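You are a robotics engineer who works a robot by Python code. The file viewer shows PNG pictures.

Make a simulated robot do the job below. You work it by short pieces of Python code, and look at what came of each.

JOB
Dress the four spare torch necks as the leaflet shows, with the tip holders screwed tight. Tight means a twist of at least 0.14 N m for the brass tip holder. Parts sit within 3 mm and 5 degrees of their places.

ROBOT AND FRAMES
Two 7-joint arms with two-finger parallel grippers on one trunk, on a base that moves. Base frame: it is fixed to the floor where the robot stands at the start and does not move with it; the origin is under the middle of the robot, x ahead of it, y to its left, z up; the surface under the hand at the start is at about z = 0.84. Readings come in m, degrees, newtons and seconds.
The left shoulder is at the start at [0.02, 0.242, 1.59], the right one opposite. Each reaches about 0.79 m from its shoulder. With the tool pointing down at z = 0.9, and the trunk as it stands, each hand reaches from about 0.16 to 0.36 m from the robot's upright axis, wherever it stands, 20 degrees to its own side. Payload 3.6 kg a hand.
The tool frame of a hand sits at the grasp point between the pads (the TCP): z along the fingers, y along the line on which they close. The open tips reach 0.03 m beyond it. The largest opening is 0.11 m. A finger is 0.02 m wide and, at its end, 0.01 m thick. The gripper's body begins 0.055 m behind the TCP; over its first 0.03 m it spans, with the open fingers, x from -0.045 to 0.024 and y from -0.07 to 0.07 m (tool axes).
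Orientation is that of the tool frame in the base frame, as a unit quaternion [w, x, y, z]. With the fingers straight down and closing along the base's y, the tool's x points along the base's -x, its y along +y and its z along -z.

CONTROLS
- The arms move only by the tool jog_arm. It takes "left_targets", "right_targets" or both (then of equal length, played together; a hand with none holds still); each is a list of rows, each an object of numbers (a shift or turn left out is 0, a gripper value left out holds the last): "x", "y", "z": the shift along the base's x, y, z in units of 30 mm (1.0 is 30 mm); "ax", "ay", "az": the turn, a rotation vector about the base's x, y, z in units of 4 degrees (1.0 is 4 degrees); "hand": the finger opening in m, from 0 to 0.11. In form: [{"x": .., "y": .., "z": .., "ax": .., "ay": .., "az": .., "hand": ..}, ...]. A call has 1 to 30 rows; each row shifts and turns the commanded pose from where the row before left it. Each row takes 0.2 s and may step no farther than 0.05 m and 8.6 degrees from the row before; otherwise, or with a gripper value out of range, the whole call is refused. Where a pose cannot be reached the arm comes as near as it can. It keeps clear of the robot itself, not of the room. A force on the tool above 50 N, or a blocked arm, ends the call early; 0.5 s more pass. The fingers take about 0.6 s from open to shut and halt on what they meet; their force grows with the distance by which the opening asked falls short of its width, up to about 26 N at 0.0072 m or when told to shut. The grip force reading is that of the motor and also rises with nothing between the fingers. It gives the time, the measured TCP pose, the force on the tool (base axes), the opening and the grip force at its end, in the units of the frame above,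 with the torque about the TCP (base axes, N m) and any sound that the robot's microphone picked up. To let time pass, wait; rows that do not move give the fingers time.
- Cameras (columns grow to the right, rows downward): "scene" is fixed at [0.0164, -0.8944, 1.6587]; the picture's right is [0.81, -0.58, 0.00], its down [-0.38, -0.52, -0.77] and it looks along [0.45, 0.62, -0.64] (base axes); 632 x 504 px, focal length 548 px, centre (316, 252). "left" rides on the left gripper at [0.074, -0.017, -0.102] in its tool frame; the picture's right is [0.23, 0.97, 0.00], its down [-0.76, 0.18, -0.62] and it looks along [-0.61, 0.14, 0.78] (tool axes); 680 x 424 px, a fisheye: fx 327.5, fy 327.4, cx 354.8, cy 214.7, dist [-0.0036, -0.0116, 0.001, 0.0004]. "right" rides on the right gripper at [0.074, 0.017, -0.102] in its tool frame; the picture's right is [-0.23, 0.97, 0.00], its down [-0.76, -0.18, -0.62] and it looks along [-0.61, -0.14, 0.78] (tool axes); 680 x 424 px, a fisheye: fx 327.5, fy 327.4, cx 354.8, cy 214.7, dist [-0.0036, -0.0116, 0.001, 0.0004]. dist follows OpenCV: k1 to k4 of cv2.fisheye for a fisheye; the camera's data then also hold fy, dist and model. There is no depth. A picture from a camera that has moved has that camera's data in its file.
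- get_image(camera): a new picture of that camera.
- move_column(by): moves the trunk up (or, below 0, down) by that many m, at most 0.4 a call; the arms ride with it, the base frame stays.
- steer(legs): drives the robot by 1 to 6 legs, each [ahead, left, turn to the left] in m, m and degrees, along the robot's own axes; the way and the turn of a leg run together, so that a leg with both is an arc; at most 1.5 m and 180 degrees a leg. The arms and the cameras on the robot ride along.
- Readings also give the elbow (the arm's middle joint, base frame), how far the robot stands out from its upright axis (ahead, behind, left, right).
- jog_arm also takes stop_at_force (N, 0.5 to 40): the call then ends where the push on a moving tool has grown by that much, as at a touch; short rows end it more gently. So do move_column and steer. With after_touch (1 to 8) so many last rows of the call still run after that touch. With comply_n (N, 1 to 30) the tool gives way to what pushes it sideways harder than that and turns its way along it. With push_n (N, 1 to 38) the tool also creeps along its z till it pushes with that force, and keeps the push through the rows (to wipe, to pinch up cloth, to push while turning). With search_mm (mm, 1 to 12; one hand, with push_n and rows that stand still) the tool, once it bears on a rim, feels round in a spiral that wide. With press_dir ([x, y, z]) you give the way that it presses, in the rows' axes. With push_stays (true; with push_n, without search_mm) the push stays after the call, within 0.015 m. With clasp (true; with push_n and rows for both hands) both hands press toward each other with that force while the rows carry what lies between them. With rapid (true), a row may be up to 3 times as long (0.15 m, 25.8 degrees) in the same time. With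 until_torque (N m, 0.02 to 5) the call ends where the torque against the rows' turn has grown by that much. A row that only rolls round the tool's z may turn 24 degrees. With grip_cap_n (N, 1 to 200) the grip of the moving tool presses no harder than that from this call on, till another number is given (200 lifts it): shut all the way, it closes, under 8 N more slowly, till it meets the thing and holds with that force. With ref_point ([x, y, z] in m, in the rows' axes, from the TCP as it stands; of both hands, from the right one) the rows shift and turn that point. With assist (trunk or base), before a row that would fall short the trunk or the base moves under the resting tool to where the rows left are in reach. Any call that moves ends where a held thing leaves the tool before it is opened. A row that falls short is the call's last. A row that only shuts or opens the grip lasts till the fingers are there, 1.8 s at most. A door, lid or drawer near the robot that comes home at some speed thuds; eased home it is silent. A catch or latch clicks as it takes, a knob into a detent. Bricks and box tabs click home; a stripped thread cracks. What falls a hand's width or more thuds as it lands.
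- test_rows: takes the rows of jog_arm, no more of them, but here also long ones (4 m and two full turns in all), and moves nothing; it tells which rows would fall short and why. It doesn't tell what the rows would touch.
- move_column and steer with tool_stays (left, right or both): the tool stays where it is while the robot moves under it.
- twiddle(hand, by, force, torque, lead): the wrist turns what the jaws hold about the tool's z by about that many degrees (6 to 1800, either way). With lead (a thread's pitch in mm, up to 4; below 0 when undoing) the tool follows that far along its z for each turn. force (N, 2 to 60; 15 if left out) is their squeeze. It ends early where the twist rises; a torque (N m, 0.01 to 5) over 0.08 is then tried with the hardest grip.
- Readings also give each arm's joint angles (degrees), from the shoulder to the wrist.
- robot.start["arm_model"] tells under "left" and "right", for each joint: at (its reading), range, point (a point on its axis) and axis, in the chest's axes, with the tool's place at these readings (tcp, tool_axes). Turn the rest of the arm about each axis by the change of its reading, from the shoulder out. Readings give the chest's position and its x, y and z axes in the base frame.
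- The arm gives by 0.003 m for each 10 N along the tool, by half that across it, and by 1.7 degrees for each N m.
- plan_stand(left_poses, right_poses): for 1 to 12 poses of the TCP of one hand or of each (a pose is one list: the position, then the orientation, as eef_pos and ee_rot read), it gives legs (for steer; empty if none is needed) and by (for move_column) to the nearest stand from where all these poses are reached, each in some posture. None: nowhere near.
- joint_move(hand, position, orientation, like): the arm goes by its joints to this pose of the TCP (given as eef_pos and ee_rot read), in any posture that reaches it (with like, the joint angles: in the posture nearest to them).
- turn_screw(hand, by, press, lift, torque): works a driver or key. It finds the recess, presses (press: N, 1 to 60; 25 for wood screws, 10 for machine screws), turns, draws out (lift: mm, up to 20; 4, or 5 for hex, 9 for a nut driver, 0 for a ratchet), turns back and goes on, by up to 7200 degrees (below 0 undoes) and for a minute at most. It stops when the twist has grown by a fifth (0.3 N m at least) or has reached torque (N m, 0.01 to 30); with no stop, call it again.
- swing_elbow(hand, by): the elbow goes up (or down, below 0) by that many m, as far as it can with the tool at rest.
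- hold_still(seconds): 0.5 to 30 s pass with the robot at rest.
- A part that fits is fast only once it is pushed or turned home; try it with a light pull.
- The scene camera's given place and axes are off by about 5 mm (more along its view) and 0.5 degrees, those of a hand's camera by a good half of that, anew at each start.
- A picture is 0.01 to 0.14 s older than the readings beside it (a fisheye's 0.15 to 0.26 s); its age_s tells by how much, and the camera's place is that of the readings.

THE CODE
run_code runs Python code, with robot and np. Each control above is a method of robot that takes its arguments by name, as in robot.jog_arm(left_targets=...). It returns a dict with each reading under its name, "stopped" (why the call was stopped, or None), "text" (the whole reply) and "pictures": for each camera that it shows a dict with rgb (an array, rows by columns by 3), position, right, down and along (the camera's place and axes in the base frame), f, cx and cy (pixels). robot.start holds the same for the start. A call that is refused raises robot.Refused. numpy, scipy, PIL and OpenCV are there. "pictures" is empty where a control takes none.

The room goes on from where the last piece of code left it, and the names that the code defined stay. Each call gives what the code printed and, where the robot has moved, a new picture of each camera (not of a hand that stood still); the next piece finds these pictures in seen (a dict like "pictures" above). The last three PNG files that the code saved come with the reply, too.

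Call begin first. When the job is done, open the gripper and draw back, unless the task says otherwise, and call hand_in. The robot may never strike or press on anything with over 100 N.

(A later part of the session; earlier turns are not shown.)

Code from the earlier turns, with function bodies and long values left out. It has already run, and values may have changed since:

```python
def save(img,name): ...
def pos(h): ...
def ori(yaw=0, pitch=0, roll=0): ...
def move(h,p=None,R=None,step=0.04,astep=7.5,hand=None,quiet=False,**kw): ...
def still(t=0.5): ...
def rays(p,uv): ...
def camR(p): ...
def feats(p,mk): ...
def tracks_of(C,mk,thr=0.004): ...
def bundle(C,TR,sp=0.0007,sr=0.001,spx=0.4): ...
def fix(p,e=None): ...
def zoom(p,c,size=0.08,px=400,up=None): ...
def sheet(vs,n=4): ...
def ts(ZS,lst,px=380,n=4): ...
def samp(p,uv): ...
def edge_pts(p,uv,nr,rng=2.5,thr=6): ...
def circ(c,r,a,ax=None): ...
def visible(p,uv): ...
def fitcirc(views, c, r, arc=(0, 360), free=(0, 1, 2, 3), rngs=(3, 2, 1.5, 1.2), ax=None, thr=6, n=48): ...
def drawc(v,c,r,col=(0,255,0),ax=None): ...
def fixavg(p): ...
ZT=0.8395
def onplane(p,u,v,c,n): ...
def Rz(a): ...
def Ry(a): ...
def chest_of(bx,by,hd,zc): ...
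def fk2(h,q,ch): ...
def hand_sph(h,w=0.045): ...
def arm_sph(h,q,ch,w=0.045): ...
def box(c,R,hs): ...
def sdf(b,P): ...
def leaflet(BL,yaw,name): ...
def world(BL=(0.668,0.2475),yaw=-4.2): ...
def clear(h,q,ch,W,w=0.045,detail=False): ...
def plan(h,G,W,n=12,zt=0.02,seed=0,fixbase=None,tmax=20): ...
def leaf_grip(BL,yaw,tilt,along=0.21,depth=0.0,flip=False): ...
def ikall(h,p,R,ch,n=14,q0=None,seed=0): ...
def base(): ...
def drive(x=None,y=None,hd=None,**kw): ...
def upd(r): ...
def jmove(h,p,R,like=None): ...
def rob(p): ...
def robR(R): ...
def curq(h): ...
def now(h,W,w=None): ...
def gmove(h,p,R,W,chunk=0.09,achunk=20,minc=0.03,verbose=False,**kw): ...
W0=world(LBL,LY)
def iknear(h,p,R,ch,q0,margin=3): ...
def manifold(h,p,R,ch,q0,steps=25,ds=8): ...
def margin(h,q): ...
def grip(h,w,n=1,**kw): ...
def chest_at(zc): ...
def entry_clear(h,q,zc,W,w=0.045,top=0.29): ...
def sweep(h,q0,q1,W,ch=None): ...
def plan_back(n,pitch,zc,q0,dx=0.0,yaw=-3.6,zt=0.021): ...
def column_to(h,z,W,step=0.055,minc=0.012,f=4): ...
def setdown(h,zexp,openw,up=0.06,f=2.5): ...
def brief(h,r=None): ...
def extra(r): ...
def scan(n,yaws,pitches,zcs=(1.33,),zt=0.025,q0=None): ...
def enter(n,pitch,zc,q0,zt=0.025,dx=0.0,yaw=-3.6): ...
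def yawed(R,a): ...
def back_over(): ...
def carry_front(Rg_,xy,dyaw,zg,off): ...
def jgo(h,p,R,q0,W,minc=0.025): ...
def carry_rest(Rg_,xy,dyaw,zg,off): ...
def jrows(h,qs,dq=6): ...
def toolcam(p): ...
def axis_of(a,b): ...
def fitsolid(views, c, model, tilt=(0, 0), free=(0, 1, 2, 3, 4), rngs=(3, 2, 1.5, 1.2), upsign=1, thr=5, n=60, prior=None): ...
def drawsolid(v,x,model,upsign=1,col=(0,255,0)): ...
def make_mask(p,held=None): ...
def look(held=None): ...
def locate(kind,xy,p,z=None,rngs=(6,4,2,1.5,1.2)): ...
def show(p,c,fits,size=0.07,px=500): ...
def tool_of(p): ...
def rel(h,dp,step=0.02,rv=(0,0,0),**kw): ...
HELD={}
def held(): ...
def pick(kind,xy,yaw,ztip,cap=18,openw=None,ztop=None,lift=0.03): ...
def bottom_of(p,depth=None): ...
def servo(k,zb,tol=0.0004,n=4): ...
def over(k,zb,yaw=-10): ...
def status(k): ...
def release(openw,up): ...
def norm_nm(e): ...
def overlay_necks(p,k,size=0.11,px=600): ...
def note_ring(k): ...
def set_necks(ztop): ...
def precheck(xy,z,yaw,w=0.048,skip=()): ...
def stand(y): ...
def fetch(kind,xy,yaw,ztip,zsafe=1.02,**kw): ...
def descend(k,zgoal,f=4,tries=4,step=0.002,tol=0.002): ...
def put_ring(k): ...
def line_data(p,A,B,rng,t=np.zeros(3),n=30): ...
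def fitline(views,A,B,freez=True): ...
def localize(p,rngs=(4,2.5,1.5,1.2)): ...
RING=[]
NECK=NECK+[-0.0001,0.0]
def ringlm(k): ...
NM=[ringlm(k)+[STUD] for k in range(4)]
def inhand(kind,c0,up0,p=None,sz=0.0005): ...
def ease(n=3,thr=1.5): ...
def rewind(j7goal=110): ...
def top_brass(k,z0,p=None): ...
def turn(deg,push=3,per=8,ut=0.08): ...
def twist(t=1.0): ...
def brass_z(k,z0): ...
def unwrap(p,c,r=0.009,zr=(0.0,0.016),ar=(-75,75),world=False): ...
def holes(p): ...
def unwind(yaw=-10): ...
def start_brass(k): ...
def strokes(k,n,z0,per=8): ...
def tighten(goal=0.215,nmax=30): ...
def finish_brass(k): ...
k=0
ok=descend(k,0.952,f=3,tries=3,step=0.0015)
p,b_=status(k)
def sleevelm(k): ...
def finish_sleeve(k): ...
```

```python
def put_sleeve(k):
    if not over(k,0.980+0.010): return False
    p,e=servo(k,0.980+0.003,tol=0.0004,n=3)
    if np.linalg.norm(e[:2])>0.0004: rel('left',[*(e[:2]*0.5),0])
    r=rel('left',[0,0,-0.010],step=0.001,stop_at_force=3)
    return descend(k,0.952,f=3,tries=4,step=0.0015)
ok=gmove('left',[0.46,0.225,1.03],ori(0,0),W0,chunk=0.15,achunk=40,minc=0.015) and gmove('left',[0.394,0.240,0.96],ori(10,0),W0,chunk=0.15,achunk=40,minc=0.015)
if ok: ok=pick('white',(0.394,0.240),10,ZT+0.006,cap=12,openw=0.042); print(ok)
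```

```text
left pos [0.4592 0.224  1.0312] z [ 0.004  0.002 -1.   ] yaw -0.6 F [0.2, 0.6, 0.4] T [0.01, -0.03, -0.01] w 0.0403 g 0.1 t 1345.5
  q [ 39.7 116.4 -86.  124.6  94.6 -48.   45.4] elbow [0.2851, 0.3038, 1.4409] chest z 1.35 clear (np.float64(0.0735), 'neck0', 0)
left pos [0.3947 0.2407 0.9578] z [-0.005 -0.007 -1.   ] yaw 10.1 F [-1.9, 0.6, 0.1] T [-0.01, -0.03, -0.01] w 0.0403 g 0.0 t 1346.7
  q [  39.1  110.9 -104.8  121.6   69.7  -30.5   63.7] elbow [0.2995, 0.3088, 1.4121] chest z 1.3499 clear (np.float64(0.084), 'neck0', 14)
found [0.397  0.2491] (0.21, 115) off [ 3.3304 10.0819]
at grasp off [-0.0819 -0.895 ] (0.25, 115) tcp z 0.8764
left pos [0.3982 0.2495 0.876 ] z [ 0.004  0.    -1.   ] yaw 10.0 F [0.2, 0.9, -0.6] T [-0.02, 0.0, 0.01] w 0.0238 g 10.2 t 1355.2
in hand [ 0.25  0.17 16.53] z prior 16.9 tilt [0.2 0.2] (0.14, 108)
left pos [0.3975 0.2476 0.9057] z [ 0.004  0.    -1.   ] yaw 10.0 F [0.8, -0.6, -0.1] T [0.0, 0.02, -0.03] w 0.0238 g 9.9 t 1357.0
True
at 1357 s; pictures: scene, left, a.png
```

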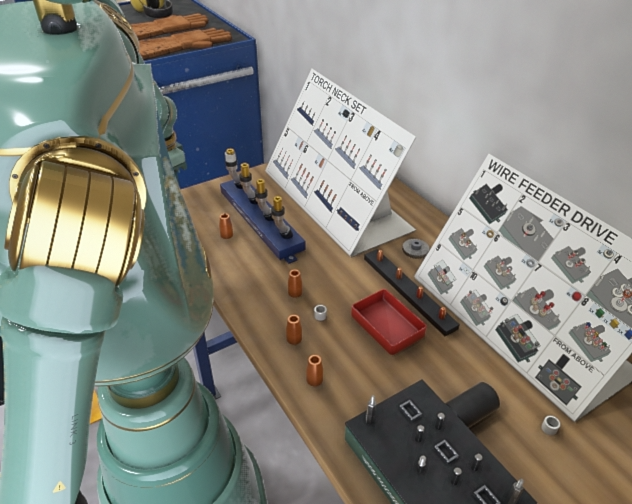

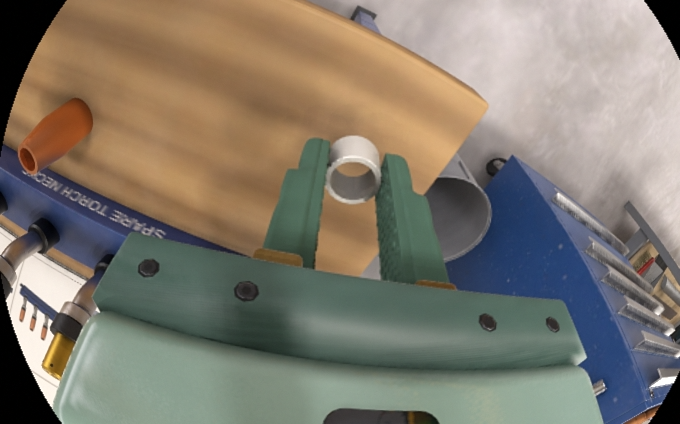

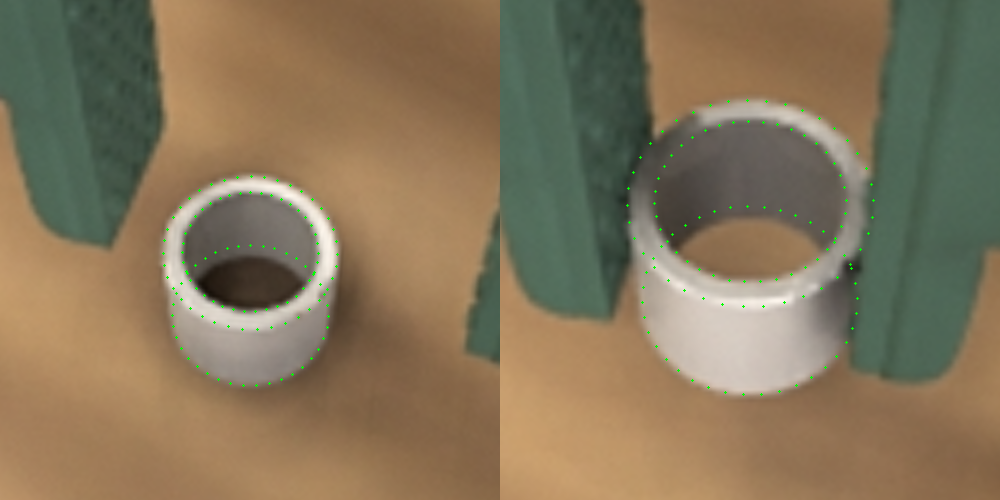

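```python
move('left',[*pos('left')[:2],0.96],None,quiet=True)
ok=gmove('left',[0.465,0.20,1.04],ori(-5,0),W0,chunk=0.15,achunk=40,minc=0.015)
if ok: ok=put_sleeve(1); print(ok)
if ok: finish_sleeve(1)
```

```text
left pos [0.4637 0.2    1.0404] z [ 0.     0.006 -1.   ] yaw -5.2 F [0.2, 0.2, -0.5] T [0.03, 0.01, 0.04] w 0.0238 g 9.8 t 1359.0
  q [ 39.  115.3 -82.  128.2  93.6 -52.4  48.1] elbow [0.2911, 0.3034, 1.4388] chest z 1.3525 clear (np.float64(0.0737), 'neck0', 7)
left pos [0.5361 0.1081 1.0358] z [-0.002  0.    -1.   ] yaw -9.8 F [0.0, 0.3, -0.7] T [0.01, -0.02, 0.0] w 0.0238 g 10.4 t 1360.3
  q [ 38.3  95.8 -65.5 124.3  97.3 -74.4  64.4] elbow [0.3603, 0.2979, 1.3613] chest z 1.3525 clear (np.float64(0.0374), 'neck1', 7)
 err mm [ 0.73 -0.94 -8.22] tilt [-0.11 -0.09] t [-0.1  0.1 -0.1] (0.17, 224)
 err mm [ 0.4  -0.06 -0.56] tilt [-0.08 -0.17] t [-0.7 -0.8  0.1] (0.19, 230)
 err mm [ 0.23 -0.07 -0.22] tilt [-0.08 -0.18] t [-0.4 -0.7 -0.3] (0.17, 230)
  >> stopped in row 10 (left hand): touch
 bottom z 0.9740 off [0.43 0.39] F [-0.8, -0.7, -0.7] T [-0.02, 0.03, -0.01] w 0.0238 (0.16, 220)
  >> stopped in row 16 (left hand): touch
 bottom z 0.9520 off [0.49 0.16] F [0.2, -0.3, 0.6] T [0.04, 0.02, 0.0] w 0.0238 (0.16, 225)
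True
 bottom z 0.9520 off [0.52 0.12] F [-0.8, 0.6, 2.9] T [0.01, 0.01, -0.03] w 0.0238 (0.16, 221)
left pos [0.5355 0.1094 1.0259] z [ 0.  0. -1.] yaw -9.8 F [0.2, -0.9, -0.7] T [0.01, 0.0, -0.03] w 0.0399 g 0.1 t 1376.8
sleeve top 0.9736 (0.48, 50) hole off [-0.01 -0.05] (0.19, 55) (0.18, 268)
at 1377 s; pictures: scene, left, a.png
```

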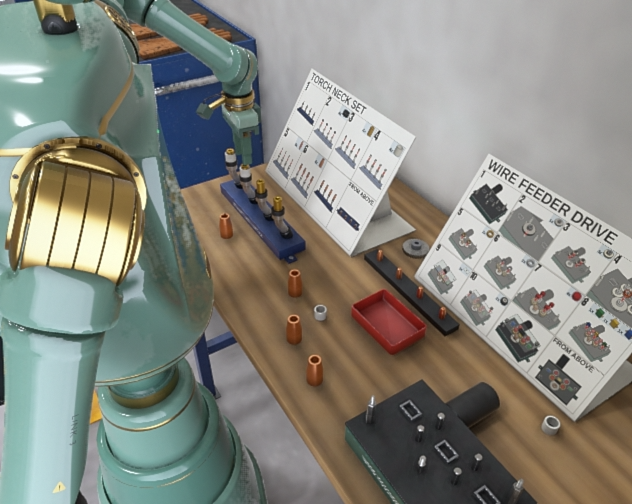

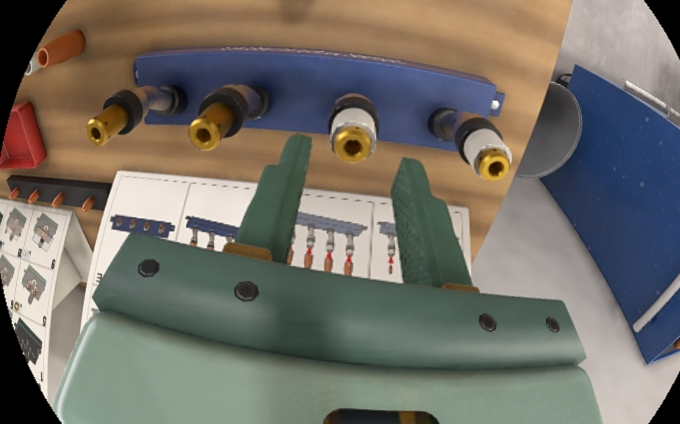

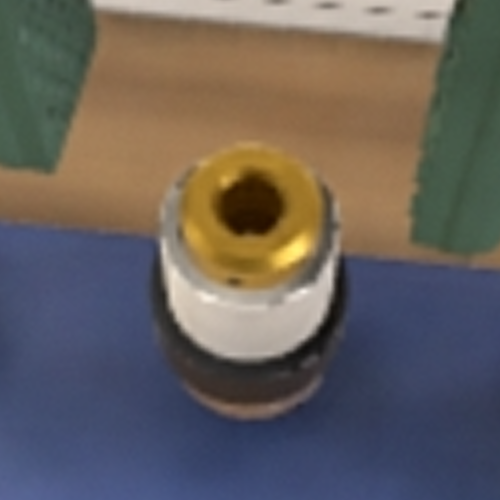

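```python
for yaw in (-50,-30,-10,15): precheck((0.475,-0.281),ZT+0.036,yaw,0.042,())
```

```text
precheck -50 [ 46.  19. -85.  90.  75. -96.  73.] err 0.0 (np.float64(0.0338), 'noz4', 18)
precheck -30 [ 45.  19. -83.  90.  75. -97.  92.] err 0.0 (np.float64(0.0381), 'noz2', 42)
precheck -10 [ 44.  19. -82.  90.  74. -99. 112.] err 0.0 (np.float64(0.036), 'noz2', 42)
precheck 15 [  42.   18.  -79.   90.   74. -100.  136.] err 0.0 (np.float64(0.036), 'noz2', 38)
at 1377 s; pictures: none, as the robot has not moved
```

```python
ok=fetch('white',(0.475,-0.281),-28,ZT+0.006,cap=12,zsafe=1.04,openw=0.042); print(ok)
if ok:
    import shutil; shutil.copy('a.png','b.png')
    ok=put_sleeve(2); print(ok)
if ok: finish_sleeve(2)
```

```text
precheck -28 [ 45.  19. -83.  90.  75. -98.  94.] err 0.0 (np.float64(0.0375), 'noz2', 42)
left pos [ 0.4763 -0.2822  1.0392] z [ 0.001 -0.002 -1.   ] yaw -28.4 F [0.2, 1.1, 0.2] T [0.0, -0.01, -0.03] w 0.0399 g 0.1 t 1382.4
  q [  60.3   22.5  -77.9  111.2  104.3 -122.7  117.9] elbow [0.5182, 0.0029, 1.1966] chest z 1.3528 clear (np.float64(0.1341), 'noz4', 1)
found [ 0.4764 -0.2799] (0.22, 115) off [ 2.2071 -0.0124]
at grasp off [-0.9169  1.2505] (0.28, 114) tcp z 0.877
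left pos [ 0.4767 -0.2803  0.8767] z [-0.002 -0.001 -1.   ] yaw -28.2 F [-0.2, 0.3, 0.0] T [0.07, 0.03, 0.04] w 0.0234 g 10.3 t 1391.8
in hand [ 0.13  0.49 16.64] z prior 17.5 tilt [-0.   0.1] (0.24, 108)
left pos [ 0.4758 -0.2805  0.9069] z [-0.002 -0.001 -1.   ] yaw -28.2 F [1.0, -0.7, 0.6] T [-0.01, -0.02, 0.02] w 0.0234 g 10.2 t 1393.6
True
left pos [0.5318 0.0307 1.0407] z [ 0.  0. -1.] yaw -10.2 F [-0.5, -0.4, -0.2] T [-0.01, 0.01, -0.03] w 0.0234 g 10.2 t 1398.5
  q [ 40.   83.2 -61.2 129.2  97.3 -90.3  84. ] elbow [0.3973, 0.2776, 1.3118] chest z 1.3525 clear (np.float64(0.0409), 'neck2', 1)
 err mm [ 0.49 -0.92 -6.29] tilt [-0.06  0.05] t [-0.7 -0.2  0.5] (0.21, 263)
 err mm [ 0.48 -0.11 -0.18] tilt [-0.07  0.07] t [-0.2  0.7  0.3] (0.2, 264)
 err mm [ 0.47 -0.07 -0.26] tilt [-0.04  0.07] t [-0.3  0.7  0.2] (0.2, 267)
  >> stopped in row 8 (left hand): touch
 bottom z 0.9776 off [-0.16 -0.92] F [-0.1, 0.8, 1.5] T [0.01, 0.0, -0.01] w 0.0234 (0.2, 263)
  >> stopped in row 3 (left hand): touch
 bottom z 0.9771 off [ 0.81 -0.06] F [-0.1, 0.5, 0.3] T [0.02, 0.0, 0.0] w 0.0234 (0.22, 257)
  >> stopped in row 2 (left hand): touch
 bottom z 0.9772 off [ 0.76 -0.32] F [-0.5, 0.2, -0.3] T [0.03, -0.03, -0.01] w 0.0234 (0.21, 252)
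  >> stopped in row 3 (left hand): touch
 bottom z 0.9769 off [ 0.78 -0.14] F [2.5, 0.4, 0.0] T [0.07, -0.08, -0.01] w 0.0234 (0.22, 252)
  >> stopped in row 2 (left hand): touch
 bottom z 0.9769 off [ 0.67 -0.13] F [2.4, 1.9, 2.3] T [0.08, -0.1, -0.01] w 0.0234 (0.19, 259)
False
at 1411 s; pictures: scene, left, a.png, b.png
```

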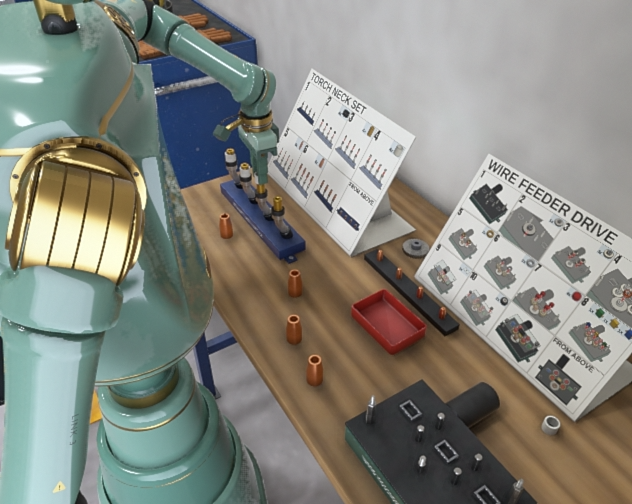

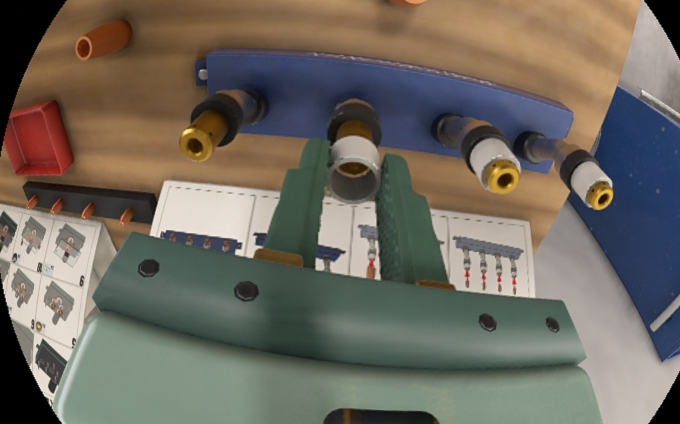

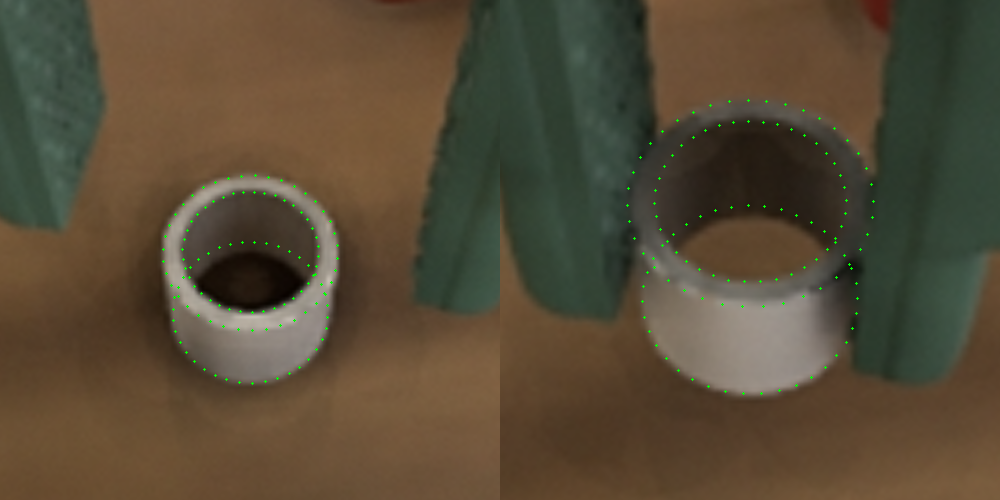

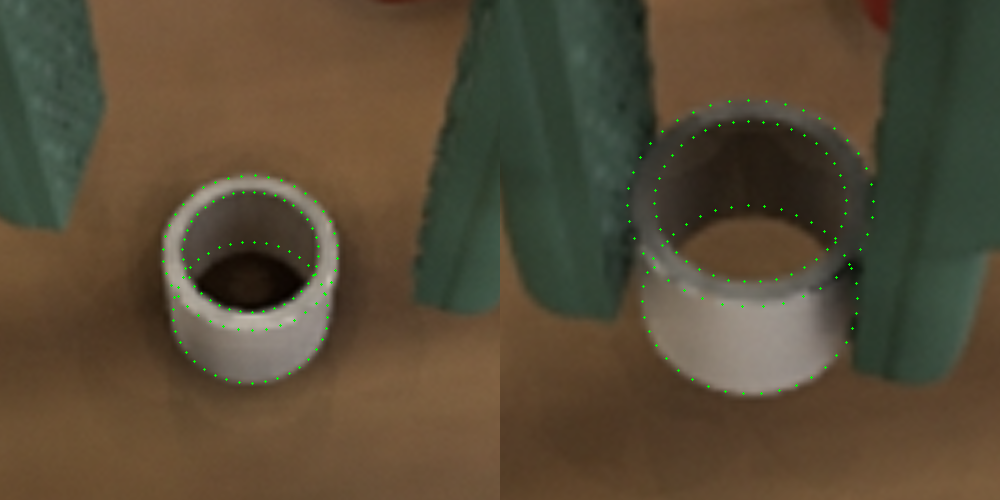

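```python
def slide(k,zgoal,f=4,tries=4,step=0.0015,tol=0.0015):
    for i in range(tries):
        ease(thr=1.0); p,b_=status(k)
        if b_[2]<zgoal+tol and i>0: return True
        r=rel('left',[0,0,zgoal-b_[2]-0.0015],step=step,stop_at_force=f)
    p,b_=status(k); return b_[2]<zgoal+tol
ok=slide(2,0.952); print(ok)
v=inhand('white',HELD['c'],HELD['up'],sz=0.003); save(v,'b.png')
```

```text
bottom z 0.9771 off [ 0.48 -0.11] F [1.1, 0.2, 1.0] T [0.02, -0.02, 0.0] w 0.0234 (0.19, 264)
 bottom z 0.9509 off [ 0.87 -0.03] F [0.4, -0.2, 0.6] T [-0.02, 0.03, -0.01] w 0.0234 (0.22, 258)
True
in hand [ 2.07 -0.11 12.95] z prior 16.6 tilt [-0.7  0.4] (0.18, 100)
at 1421 s; pictures: scene, left, b.png
```

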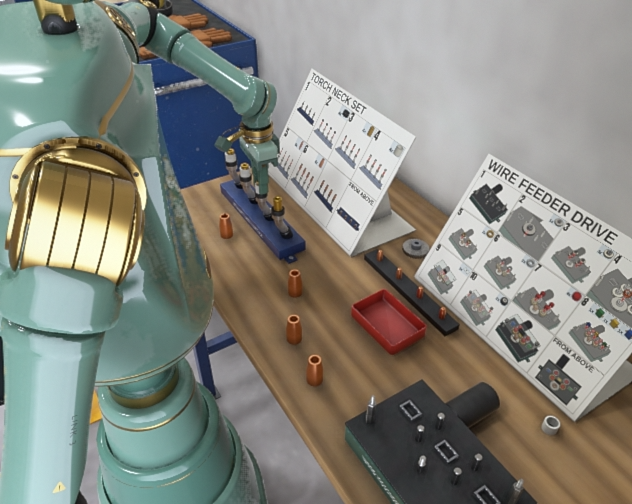

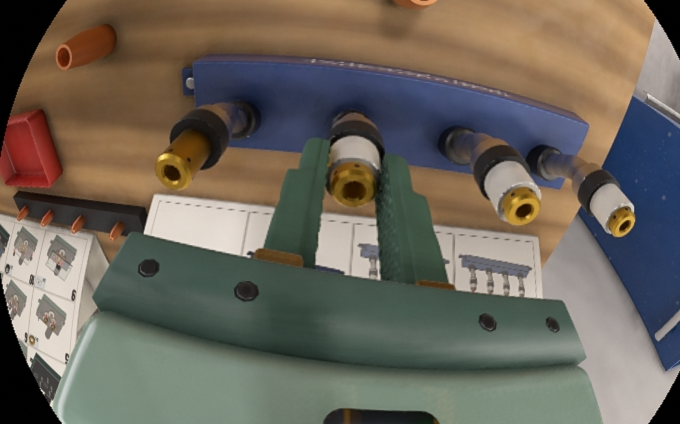

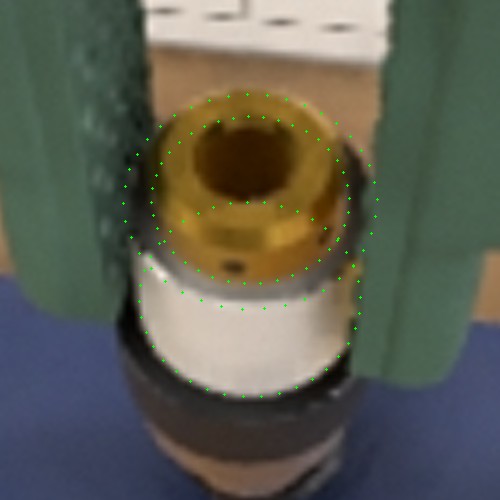

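```python
HELD['c']=np.array([0.00013,0.00049,0.0166]); HELD['up']=np.array([0,0,-1.])
finish_sleeve(2)
def put_sleeve(k):
    if not over(k,0.980+0.010): return False
    p,e=servo(k,0.980+0.003,tol=0.0004,n=3)
    if np.linalg.norm(e[:2])>0.0004: rel('left',[*(e[:2]*0.5),0])
    r=rel('left',[0,0,-0.010],step=0.001,stop_at_force=3); p,b_=status(k)
    if b_[2]>0.9775 and np.linalg.norm(b_[:2]-NECK[k])>0.0005: rel('left',[*((NECK[k]-b_[:2])*0.6),0.0003])
    return slide(k,0.952)
```

```text
bottom z 0.9508 off [ 0.98 -0.08] F [-0.3, 0.3, 3.0] T [-0.02, 0.02, 0.0] w 0.0234 (0.24, 253)
left pos [0.5323 0.0279 1.0253] z [-0.    -0.002 -1.   ] yaw -9.8 F [1.0, 0.5, -0.4] T [-0.01, 0.01, 0.0] w 0.0399 g 0.0 t 1426.7
sleeve top 0.9728 (0.45, 51) hole off [-0.07  0.08] (0.14, 60) (0.18, 304)
at 1427 s; pictures: scene, left, a.png
```

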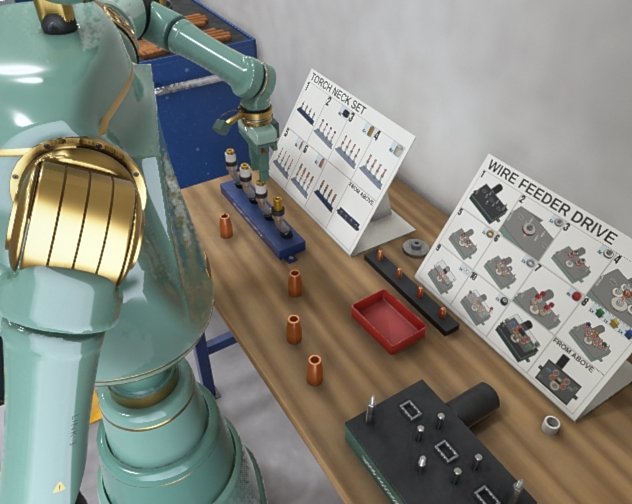

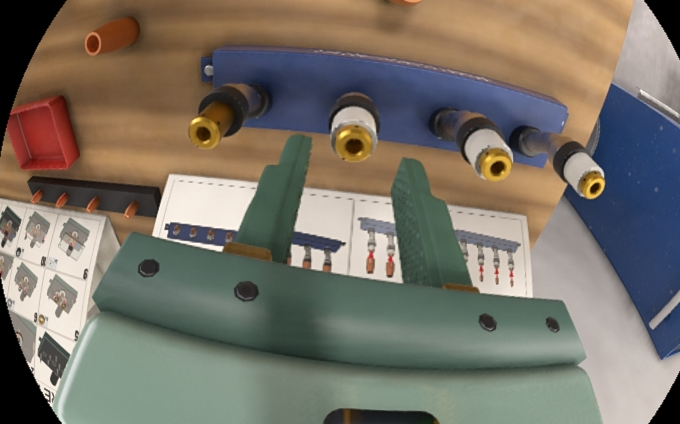

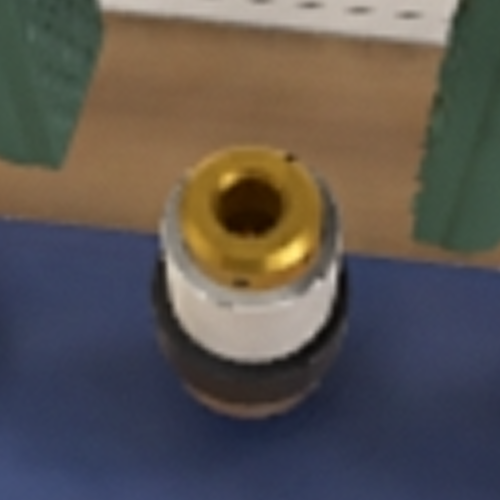

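```python
stand(-0.64)
for yaw in (-50,-30,-10,10,30): precheck((0.640,-0.709),ZT+0.036,yaw,0.042,())
```

```text
left pos [ 0.4989 -0.0904  1.061 ] z [-0.004  0.003 -1.   ] yaw -20.0 F [0.5, 0.5, 0.0] T [-0.01, 0.02, 0.02] w 0.0399 g 0.0 t 1429.3
  q [  50.5   60.1  -65.4  133.9  105.7 -115.9  107.7] elbow [0.4683, 0.1961, 1.242] chest z 1.3525 clear (np.float64(0.0626), 'neck3', 7)
base [0.1253, -0.6453, -20.7] None [0.36, 0.308, 0.568, 0.439] chest [0.142, -0.6472, 1.3516]
precheck -50 [ 54.  12. -75.  53.  81. -87.  37.] err 0.0 (np.float64(0.0115), 'Fboard', 38)
precheck -30 [ 54.  12. -74.  53.  81. -87.  57.] err 0.0 (np.float64(0.02), 'Fboard', 38)
precheck -10 [ 54.  12. -73.  53.  80. -87.  77.] err 0.0 (np.float64(0.029), 'Frib12', 38)
precheck 10 [ 53.  11. -73.  53.  80. -88.  97.] err 0.0 (np.float64(0.035), 'Fboard', 20)
precheck 30 [ 53.  11. -72.  53.  79. -88. 117.] err 0.0 (np.float64(0.0212), 'Fboard', 14)
at 1432 s; pictures: scene, right, left
```

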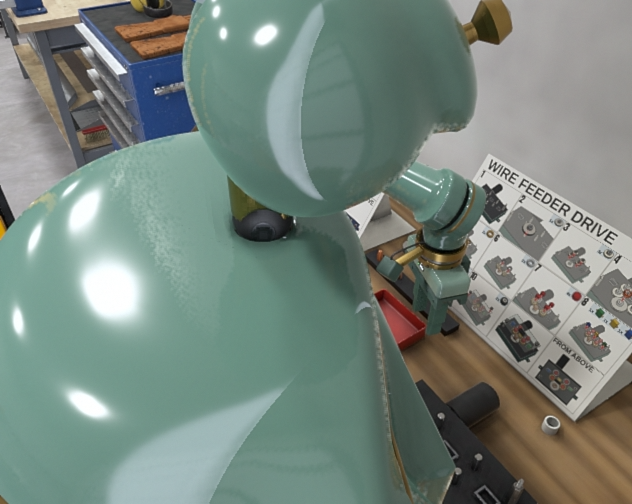

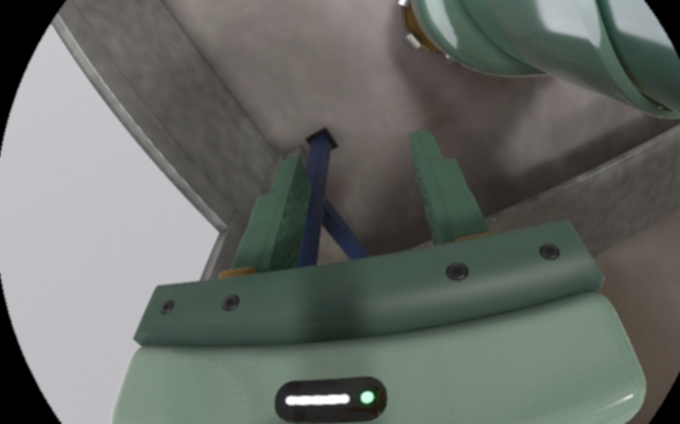

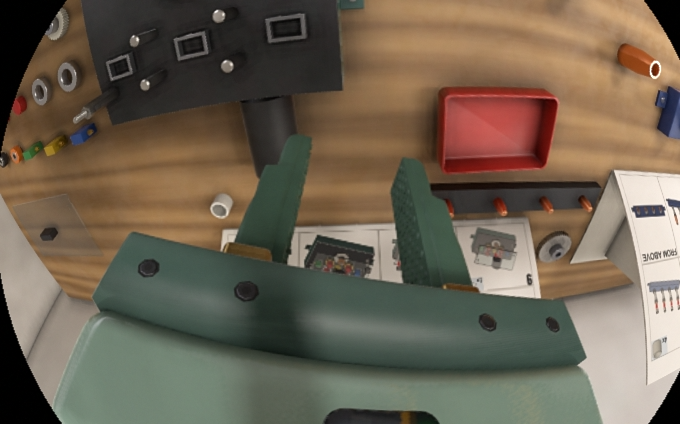

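```python
ok=fetch('white',(0.640,-0.709),5,ZT+0.006,cap=12,zsafe=1.04,openw=0.042); print(ok)
```

```text
precheck 5 [ 53.  12. -73.  53.  80. -88.  92.] err 0.0 (np.float64(0.0374), 'Fboard', 20)
left pos [ 0.641  -0.7091  1.0407] z [-0.002  0.002 -1.   ] yaw 4.8 F [-0.2, -0.4, 0.4] T [0.0, -0.01, -0.02] w 0.0399 g 0.1 t 1434.5
  q [  64.5   21.   -68.4   79.   101.6 -116.6  116.1] elbow [0.5284, -0.4412, 1.2199] chest z 1.3515 clear (np.float64(0.0815), 'Frib12', 38)
found [ 0.6389 -0.7099] (0.23, 115) off [0.754  3.9768]
at grasp off [-0.7748 -0.8014] (0.28, 115) tcp z 0.8757
left pos [ 0.6391 -0.7089  0.8756] z [ 0.004  0.    -1.   ] yaw 4.8 F [-0.4, 0.0, -0.5] T [-0.02, 0.02, -0.01] w 0.0233 g 10.0 t 1444.4
in hand [-0.85  0.33 15.67] z prior 16.2 tilt [-0.1  0.3] (0.16, 106)
left pos [ 0.6378 -0.7093  0.9052] z [ 0.004  0.    -1.   ] yaw 4.8 F [-0.3, -0.6, -0.4] T [0.02, -0.01, 0.01] w 0.0233 g 10.5 t 1446.2
True
at 1446 s; pictures: scene, left, a.png
```

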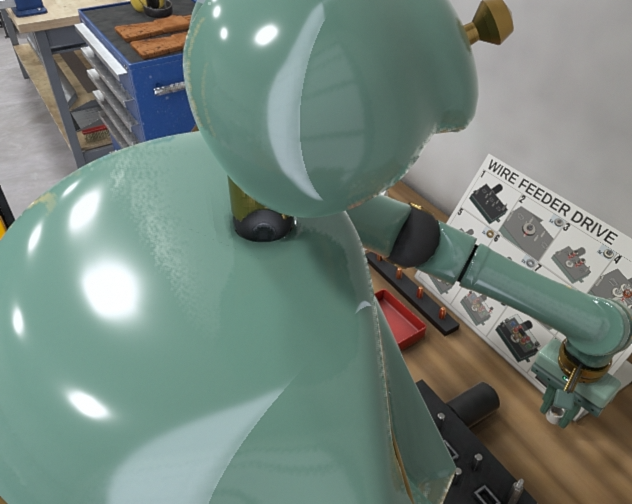

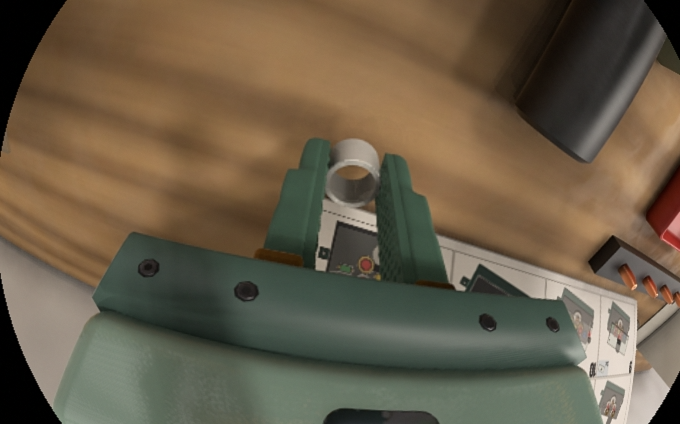

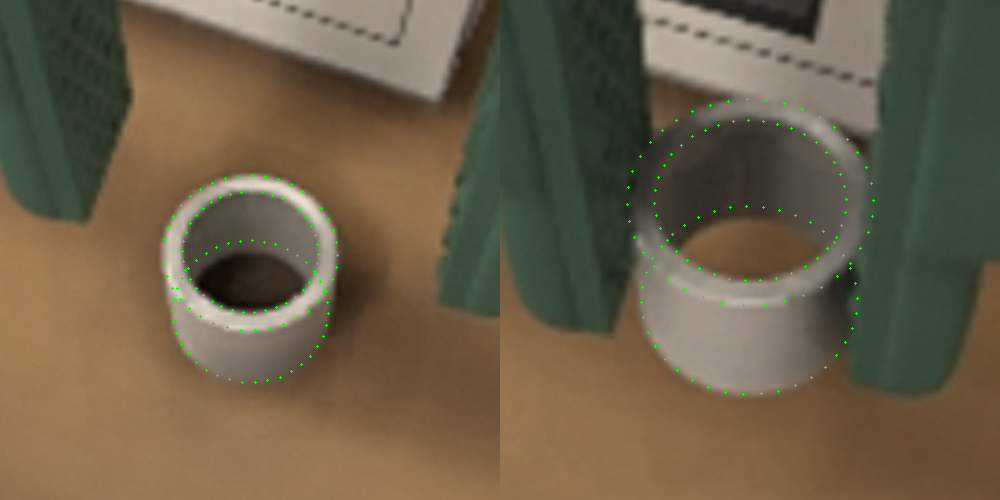

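```python
stand(-0.21)
inhand('white',HELD['c'],HELD['up'])
ok=put_sleeve(3); print(ok)
if ok: finish_sleeve(3)
```

```text
left pos [ 0.5007 -0.525   1.0587] z [ 0.004  0.001 -1.   ] yaw -19.9 F [0.3, -0.4, 0.1] T [0.04, 0.03, -0.01] w 0.0233 g 10.2 t 1449.9
  q [  48.5   59.5  -63.6  133.3  105.1 -116.7  107.3] elbow [0.4646, -0.239, 1.2365] chest z 1.3519 clear (np.float64(0.1322), 'pins', 1)
base [0.1321, -0.2082, -20.8] None [0.364, 0.309, 0.566, 0.439] chest [0.1411, -0.212, 1.3523]
in hand [-0.64  0.29 15.3 ] z prior 15.7 tilt [-0.1  0.3] (0.12, 108)
left pos [ 0.5266 -0.05    1.0351] z [ 0.     0.004 -1.   ] yaw -9.8 F [-0.2, 0.4, -0.2] T [-0.01, 0.03, 0.02] w 0.0233 g 10.4 t 1455.0
  q [  42.6   66.2  -60.5  128.8   99.2 -107.1  103. ] elbow [0.4441, 0.2286, 1.2478] chest z 1.3523 clear (np.float64(0.0358), 'neck3', 1)
 err mm [-0.63 -0.22 -7.94] tilt [-0.02 -0.19] t [ 0.3  0.8 -0.6] (0.2, 295)
 err mm [-0.19 -0.9   0.34] tilt [-0.07 -0.14] t [-0.2  0.7 -0.4] (0.22, 307)
 err mm [ 0.29 -0.09 -0.5 ] tilt [-0.05 -0.13] t [-0.9  0.5 -0.6] (0.22, 301)
  >> stopped in row 9 (left hand): touch
 bottom z 0.9780 off [-0.53 -0.65] F [-0.3, 0.8, 0.9] T [0.03, 0.01, 0.02] w 0.0232 (0.23, 303)
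 bottom z 0.9785 off [0.15 0.32] F [0.0, -1.0, 0.1] T [0.03, 0.0, -0.02] w 0.0232 (0.22, 300)
  >> stopped in row 14 (left hand): touch
 bottom z 0.9603 off [0.21 0.22] F [-0.2, -0.7, -0.5] T [0.01, -0.01, -0.01] w 0.0232 (0.22, 275)
  >> stopped in row 7 (left hand): touch
 bottom z 0.9514 off [ 0.12 -0.08] F [0.3, -0.8, 1.6] T [-0.01, 0.0, -0.01] w 0.0232 (0.21, 253)
True
 bottom z 0.9514 off [ 0.17 -0.1 ] F [0.0, 0.0, 4.6] T [0.03, -0.01, -0.02] w 0.0232 (0.22, 251)
left pos [ 0.5253 -0.0504  1.024 ] z [-0.002 -0.002 -1.   ] yaw -10.4 F [-0.4, -0.1, 0.1] T [0.03, -0.01, -0.03] w 0.0402 g 0.1 t 1479.3
sleeve top 0.9718 (0.35, 49) hole off [-0.05  0.23] (0.28, 55) (0.24, 349)
at 1480 s; pictures: scene, right, left, a.png
```

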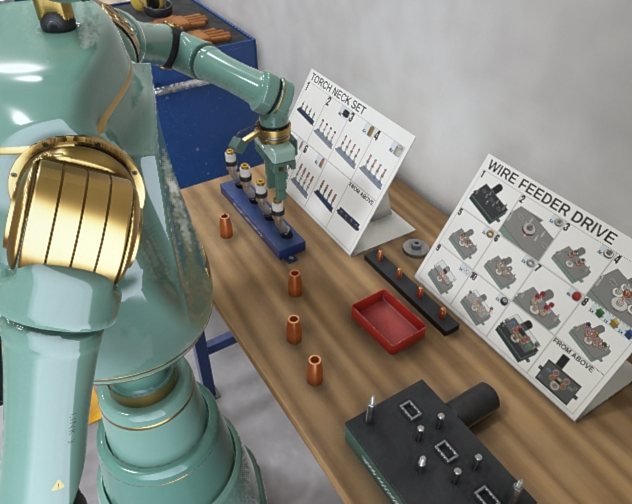

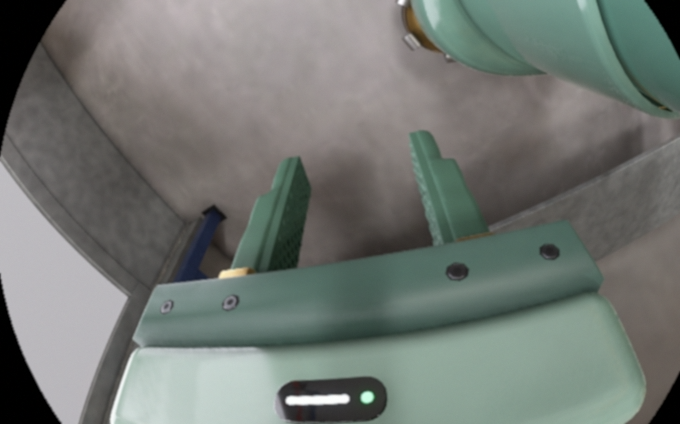

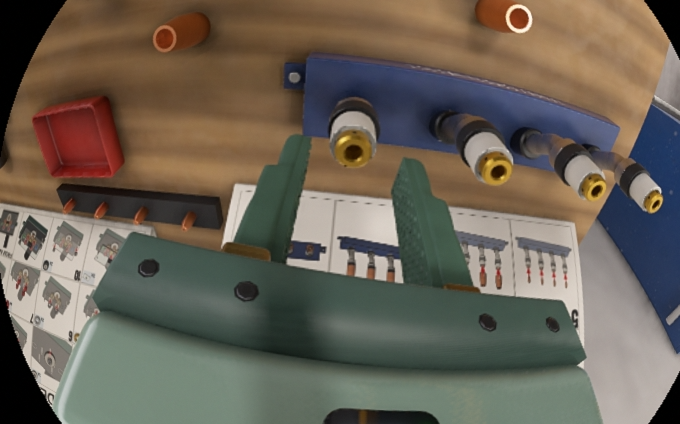

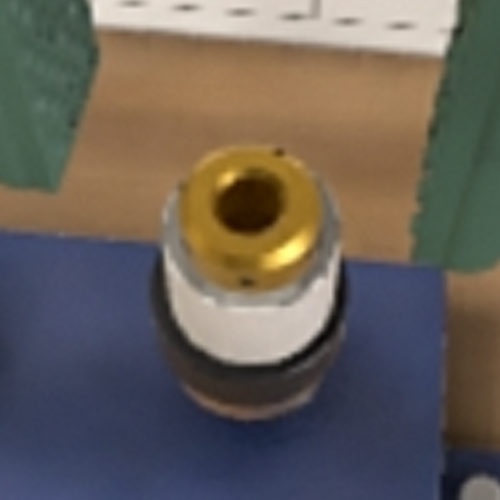

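```python
TIP={1:(0.6706,-0.2294),2:(0.6655,-0.298),3:(0.6614,-0.3679),4:(0.6561,-0.4350)}
for i in TIP:
    for yaw in (-20,0,20,40): precheck(TIP[i],0.861+0.03,yaw,0.028,('tips',))
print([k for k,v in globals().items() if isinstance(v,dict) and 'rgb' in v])
```

```text
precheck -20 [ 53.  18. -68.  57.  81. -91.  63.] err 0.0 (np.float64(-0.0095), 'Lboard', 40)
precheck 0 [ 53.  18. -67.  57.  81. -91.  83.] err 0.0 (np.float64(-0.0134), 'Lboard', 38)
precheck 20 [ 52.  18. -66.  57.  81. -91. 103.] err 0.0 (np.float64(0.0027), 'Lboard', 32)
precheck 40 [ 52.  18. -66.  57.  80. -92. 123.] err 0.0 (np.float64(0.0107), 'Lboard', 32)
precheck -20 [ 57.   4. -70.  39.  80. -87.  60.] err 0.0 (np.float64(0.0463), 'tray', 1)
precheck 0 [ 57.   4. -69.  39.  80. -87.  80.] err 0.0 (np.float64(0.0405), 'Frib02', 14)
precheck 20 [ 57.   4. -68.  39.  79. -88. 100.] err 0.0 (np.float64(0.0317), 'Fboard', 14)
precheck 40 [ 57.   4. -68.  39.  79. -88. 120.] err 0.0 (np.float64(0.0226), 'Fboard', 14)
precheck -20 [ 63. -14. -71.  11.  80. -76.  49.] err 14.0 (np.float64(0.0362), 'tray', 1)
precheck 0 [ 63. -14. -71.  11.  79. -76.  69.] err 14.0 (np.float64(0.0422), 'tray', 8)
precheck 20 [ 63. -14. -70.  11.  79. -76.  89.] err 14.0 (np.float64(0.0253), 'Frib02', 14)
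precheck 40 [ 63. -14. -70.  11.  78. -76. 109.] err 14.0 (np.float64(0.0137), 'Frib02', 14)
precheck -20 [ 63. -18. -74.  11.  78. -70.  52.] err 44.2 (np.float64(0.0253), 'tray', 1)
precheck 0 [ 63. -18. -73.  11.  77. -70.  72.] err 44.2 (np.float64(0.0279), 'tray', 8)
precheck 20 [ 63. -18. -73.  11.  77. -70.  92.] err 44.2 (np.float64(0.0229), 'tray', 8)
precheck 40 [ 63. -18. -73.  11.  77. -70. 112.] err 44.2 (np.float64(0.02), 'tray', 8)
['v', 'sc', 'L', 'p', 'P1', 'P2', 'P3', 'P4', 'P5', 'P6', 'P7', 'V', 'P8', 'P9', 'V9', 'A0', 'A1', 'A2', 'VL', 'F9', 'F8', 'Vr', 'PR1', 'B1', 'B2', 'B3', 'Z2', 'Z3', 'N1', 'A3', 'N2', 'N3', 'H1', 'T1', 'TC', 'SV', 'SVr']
at 1480 s; pictures: none, as the robot has not moved
```

```python
stand(-0.42)
for i in TIP:
    print('tip',i)
    for yaw in ((-110,-90,-70,40,55,70) if i==1 else (-10,0)): precheck(TIP[i],0.858+0.03,yaw,0.028,('tips',))
```

```text
left pos [ 0.4982 -0.088   1.0619] z [ 0.  0. -1.] yaw -19.9 F [-0.9, 0.7, -0.2] T [-0.01, -0.04, 0.02] w 0.0402 g 0.0 t 1481.3
  q [  49.3   60.3  -64.3  134.2  105.7 -116.2  107.8] elbow [0.4661, 0.1993, 1.2423] chest z 1.3522 clear (np.float64(0.0617), 'neck3', 7)
base [0.1202, -0.417, -20.7] None [0.36, 0.327, 0.569, 0.438] chest [0.1362, -0.4218, 1.3532]
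tip 1
precheck -110 [ 43.  48. -64.  75.  87. -83. -41.] err 0.0 (np.float64(0.0187), 'Lboard', 46)
precheck -90 [ 43.  48. -64.  75.  86. -83. -21.] err 0.0 (np.float64(0.0245), 'Lboard', 43)
precheck -70 [ 43.  48. -63.  75.  86. -83.  -1.] err 0.0 (np.float64(0.0051), 'Lboard', 43)
precheck 40 [ 42.  47. -61.  75.  86. -85. 109.] err 0.0 (np.float64(0.0093), 'Lboard', 32)
precheck 55 [ 41.  47. -61.  75.  85. -85. 124.] err 0.0 (np.float64(0.0134), 'Lboard', 26)
precheck 70 [ 41.  47. -60.  75.  85. -85. 139.] err 0.0 (np.float64(0.0134), 'Lboard', 26)
tip 2
precheck -10 [ 45.  40. -65.  74.  84. -88.  67.] err 0.0 (np.float64(0.047), 'Frib02', 15)
precheck 0 [ 45.  39. -64.  74.  84. -88.  77.] err 0.0 (np.float64(0.0405), 'Frib02', 15)
tip 3
precheck -10 [ 49.  30. -67.  68.  83. -90.  72.] err 0.0 (np.float64(0.0369), 'Frib02', 27)
precheck 0 [ 49.  30. -67.  68.  83. -90.  82.] err 0.0 (np.float64(0.0334), 'Frib02', 21)
tip 4
precheck -10 [ 53.  20. -70.  59.  82. -90.  75.] err 0.0 (np.float64(0.0299), 'Frib02', 39)
precheck 0 [ 52.  19. -70.  59.  82. -90.  85.] err 0.0 (np.float64(0.0395), 'Frib02', 33)
at 1483 s; pictures: scene, right, left
```

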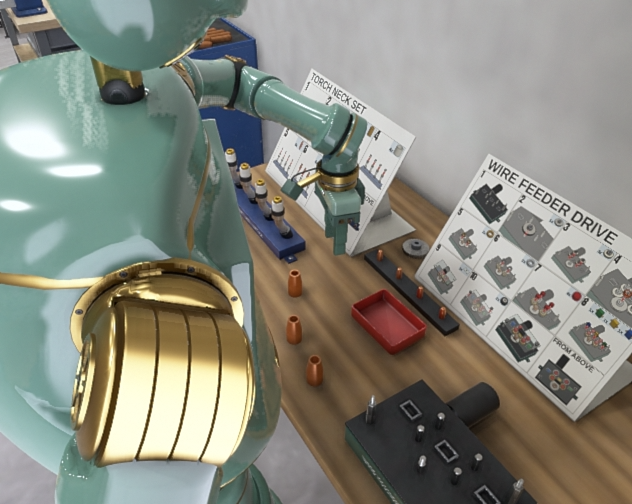

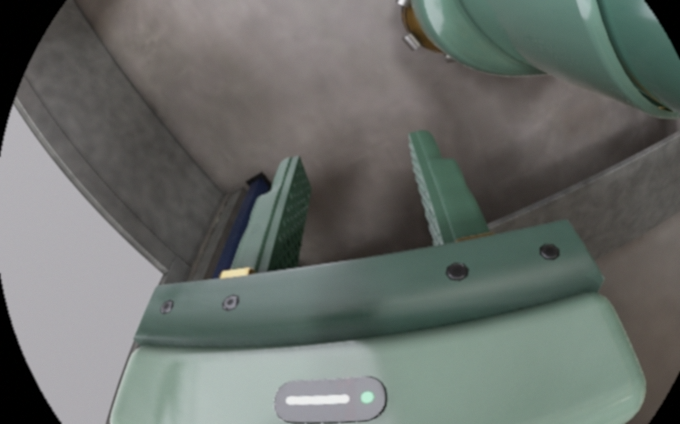

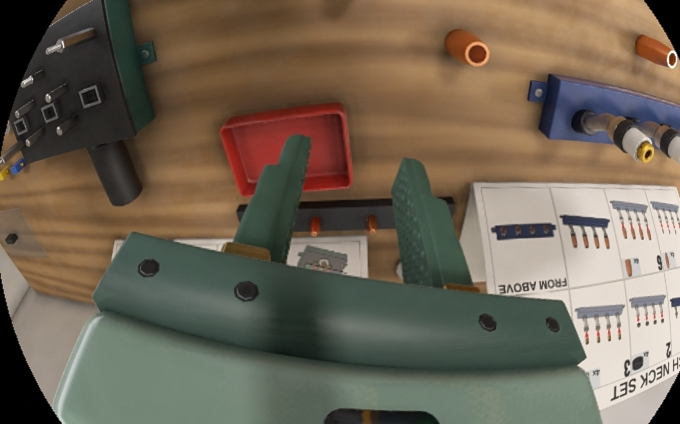

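```python
ok=gmove('left',[*TIP[2],1.02],ori(-10,0),W0,chunk=0.15,achunk=40,minc=0.015)
move('left',[*TIP[2],0.97],ori(-10,0),quiet=True,stop_at_force=4); TA=look()
move('left',[*TIP[2],0.928],ori(-10,0),hand=0.034,quiet=True,stop_at_force=4); TB=look(); now('left',W0)
save(sheet([zoom(q,[*TIP[i],0.866],0.06,450) for q in(TA,TB) for i in(1,2,3)],3),'a.png')
```

```text
left pos [ 0.6662 -0.2991  1.0179] z [-0.004 -0.002 -1.   ] yaw -9.8 F [1.5, -1.1, 0.9] T [0.05, 0.0, 0.0] w 0.0402 g 0.0 t 1485.6
  q [  53.1   47.8  -59.3   92.   100.6 -110.1   83.5] elbow [0.49, -0.0657, 1.2196] chest z 1.3532 clear (np.float64(0.0691), 'Frib02', 14)
  q [ 44.3  41.8 -58.   81.6  87.  -97.9  72.5] elbow [0.4745, -0.0895, 1.1766] chest z 1.3531 clear (np.float64(0.0291), 'tips', 7)
at 1491 s; pictures: scene, left, a.png
```

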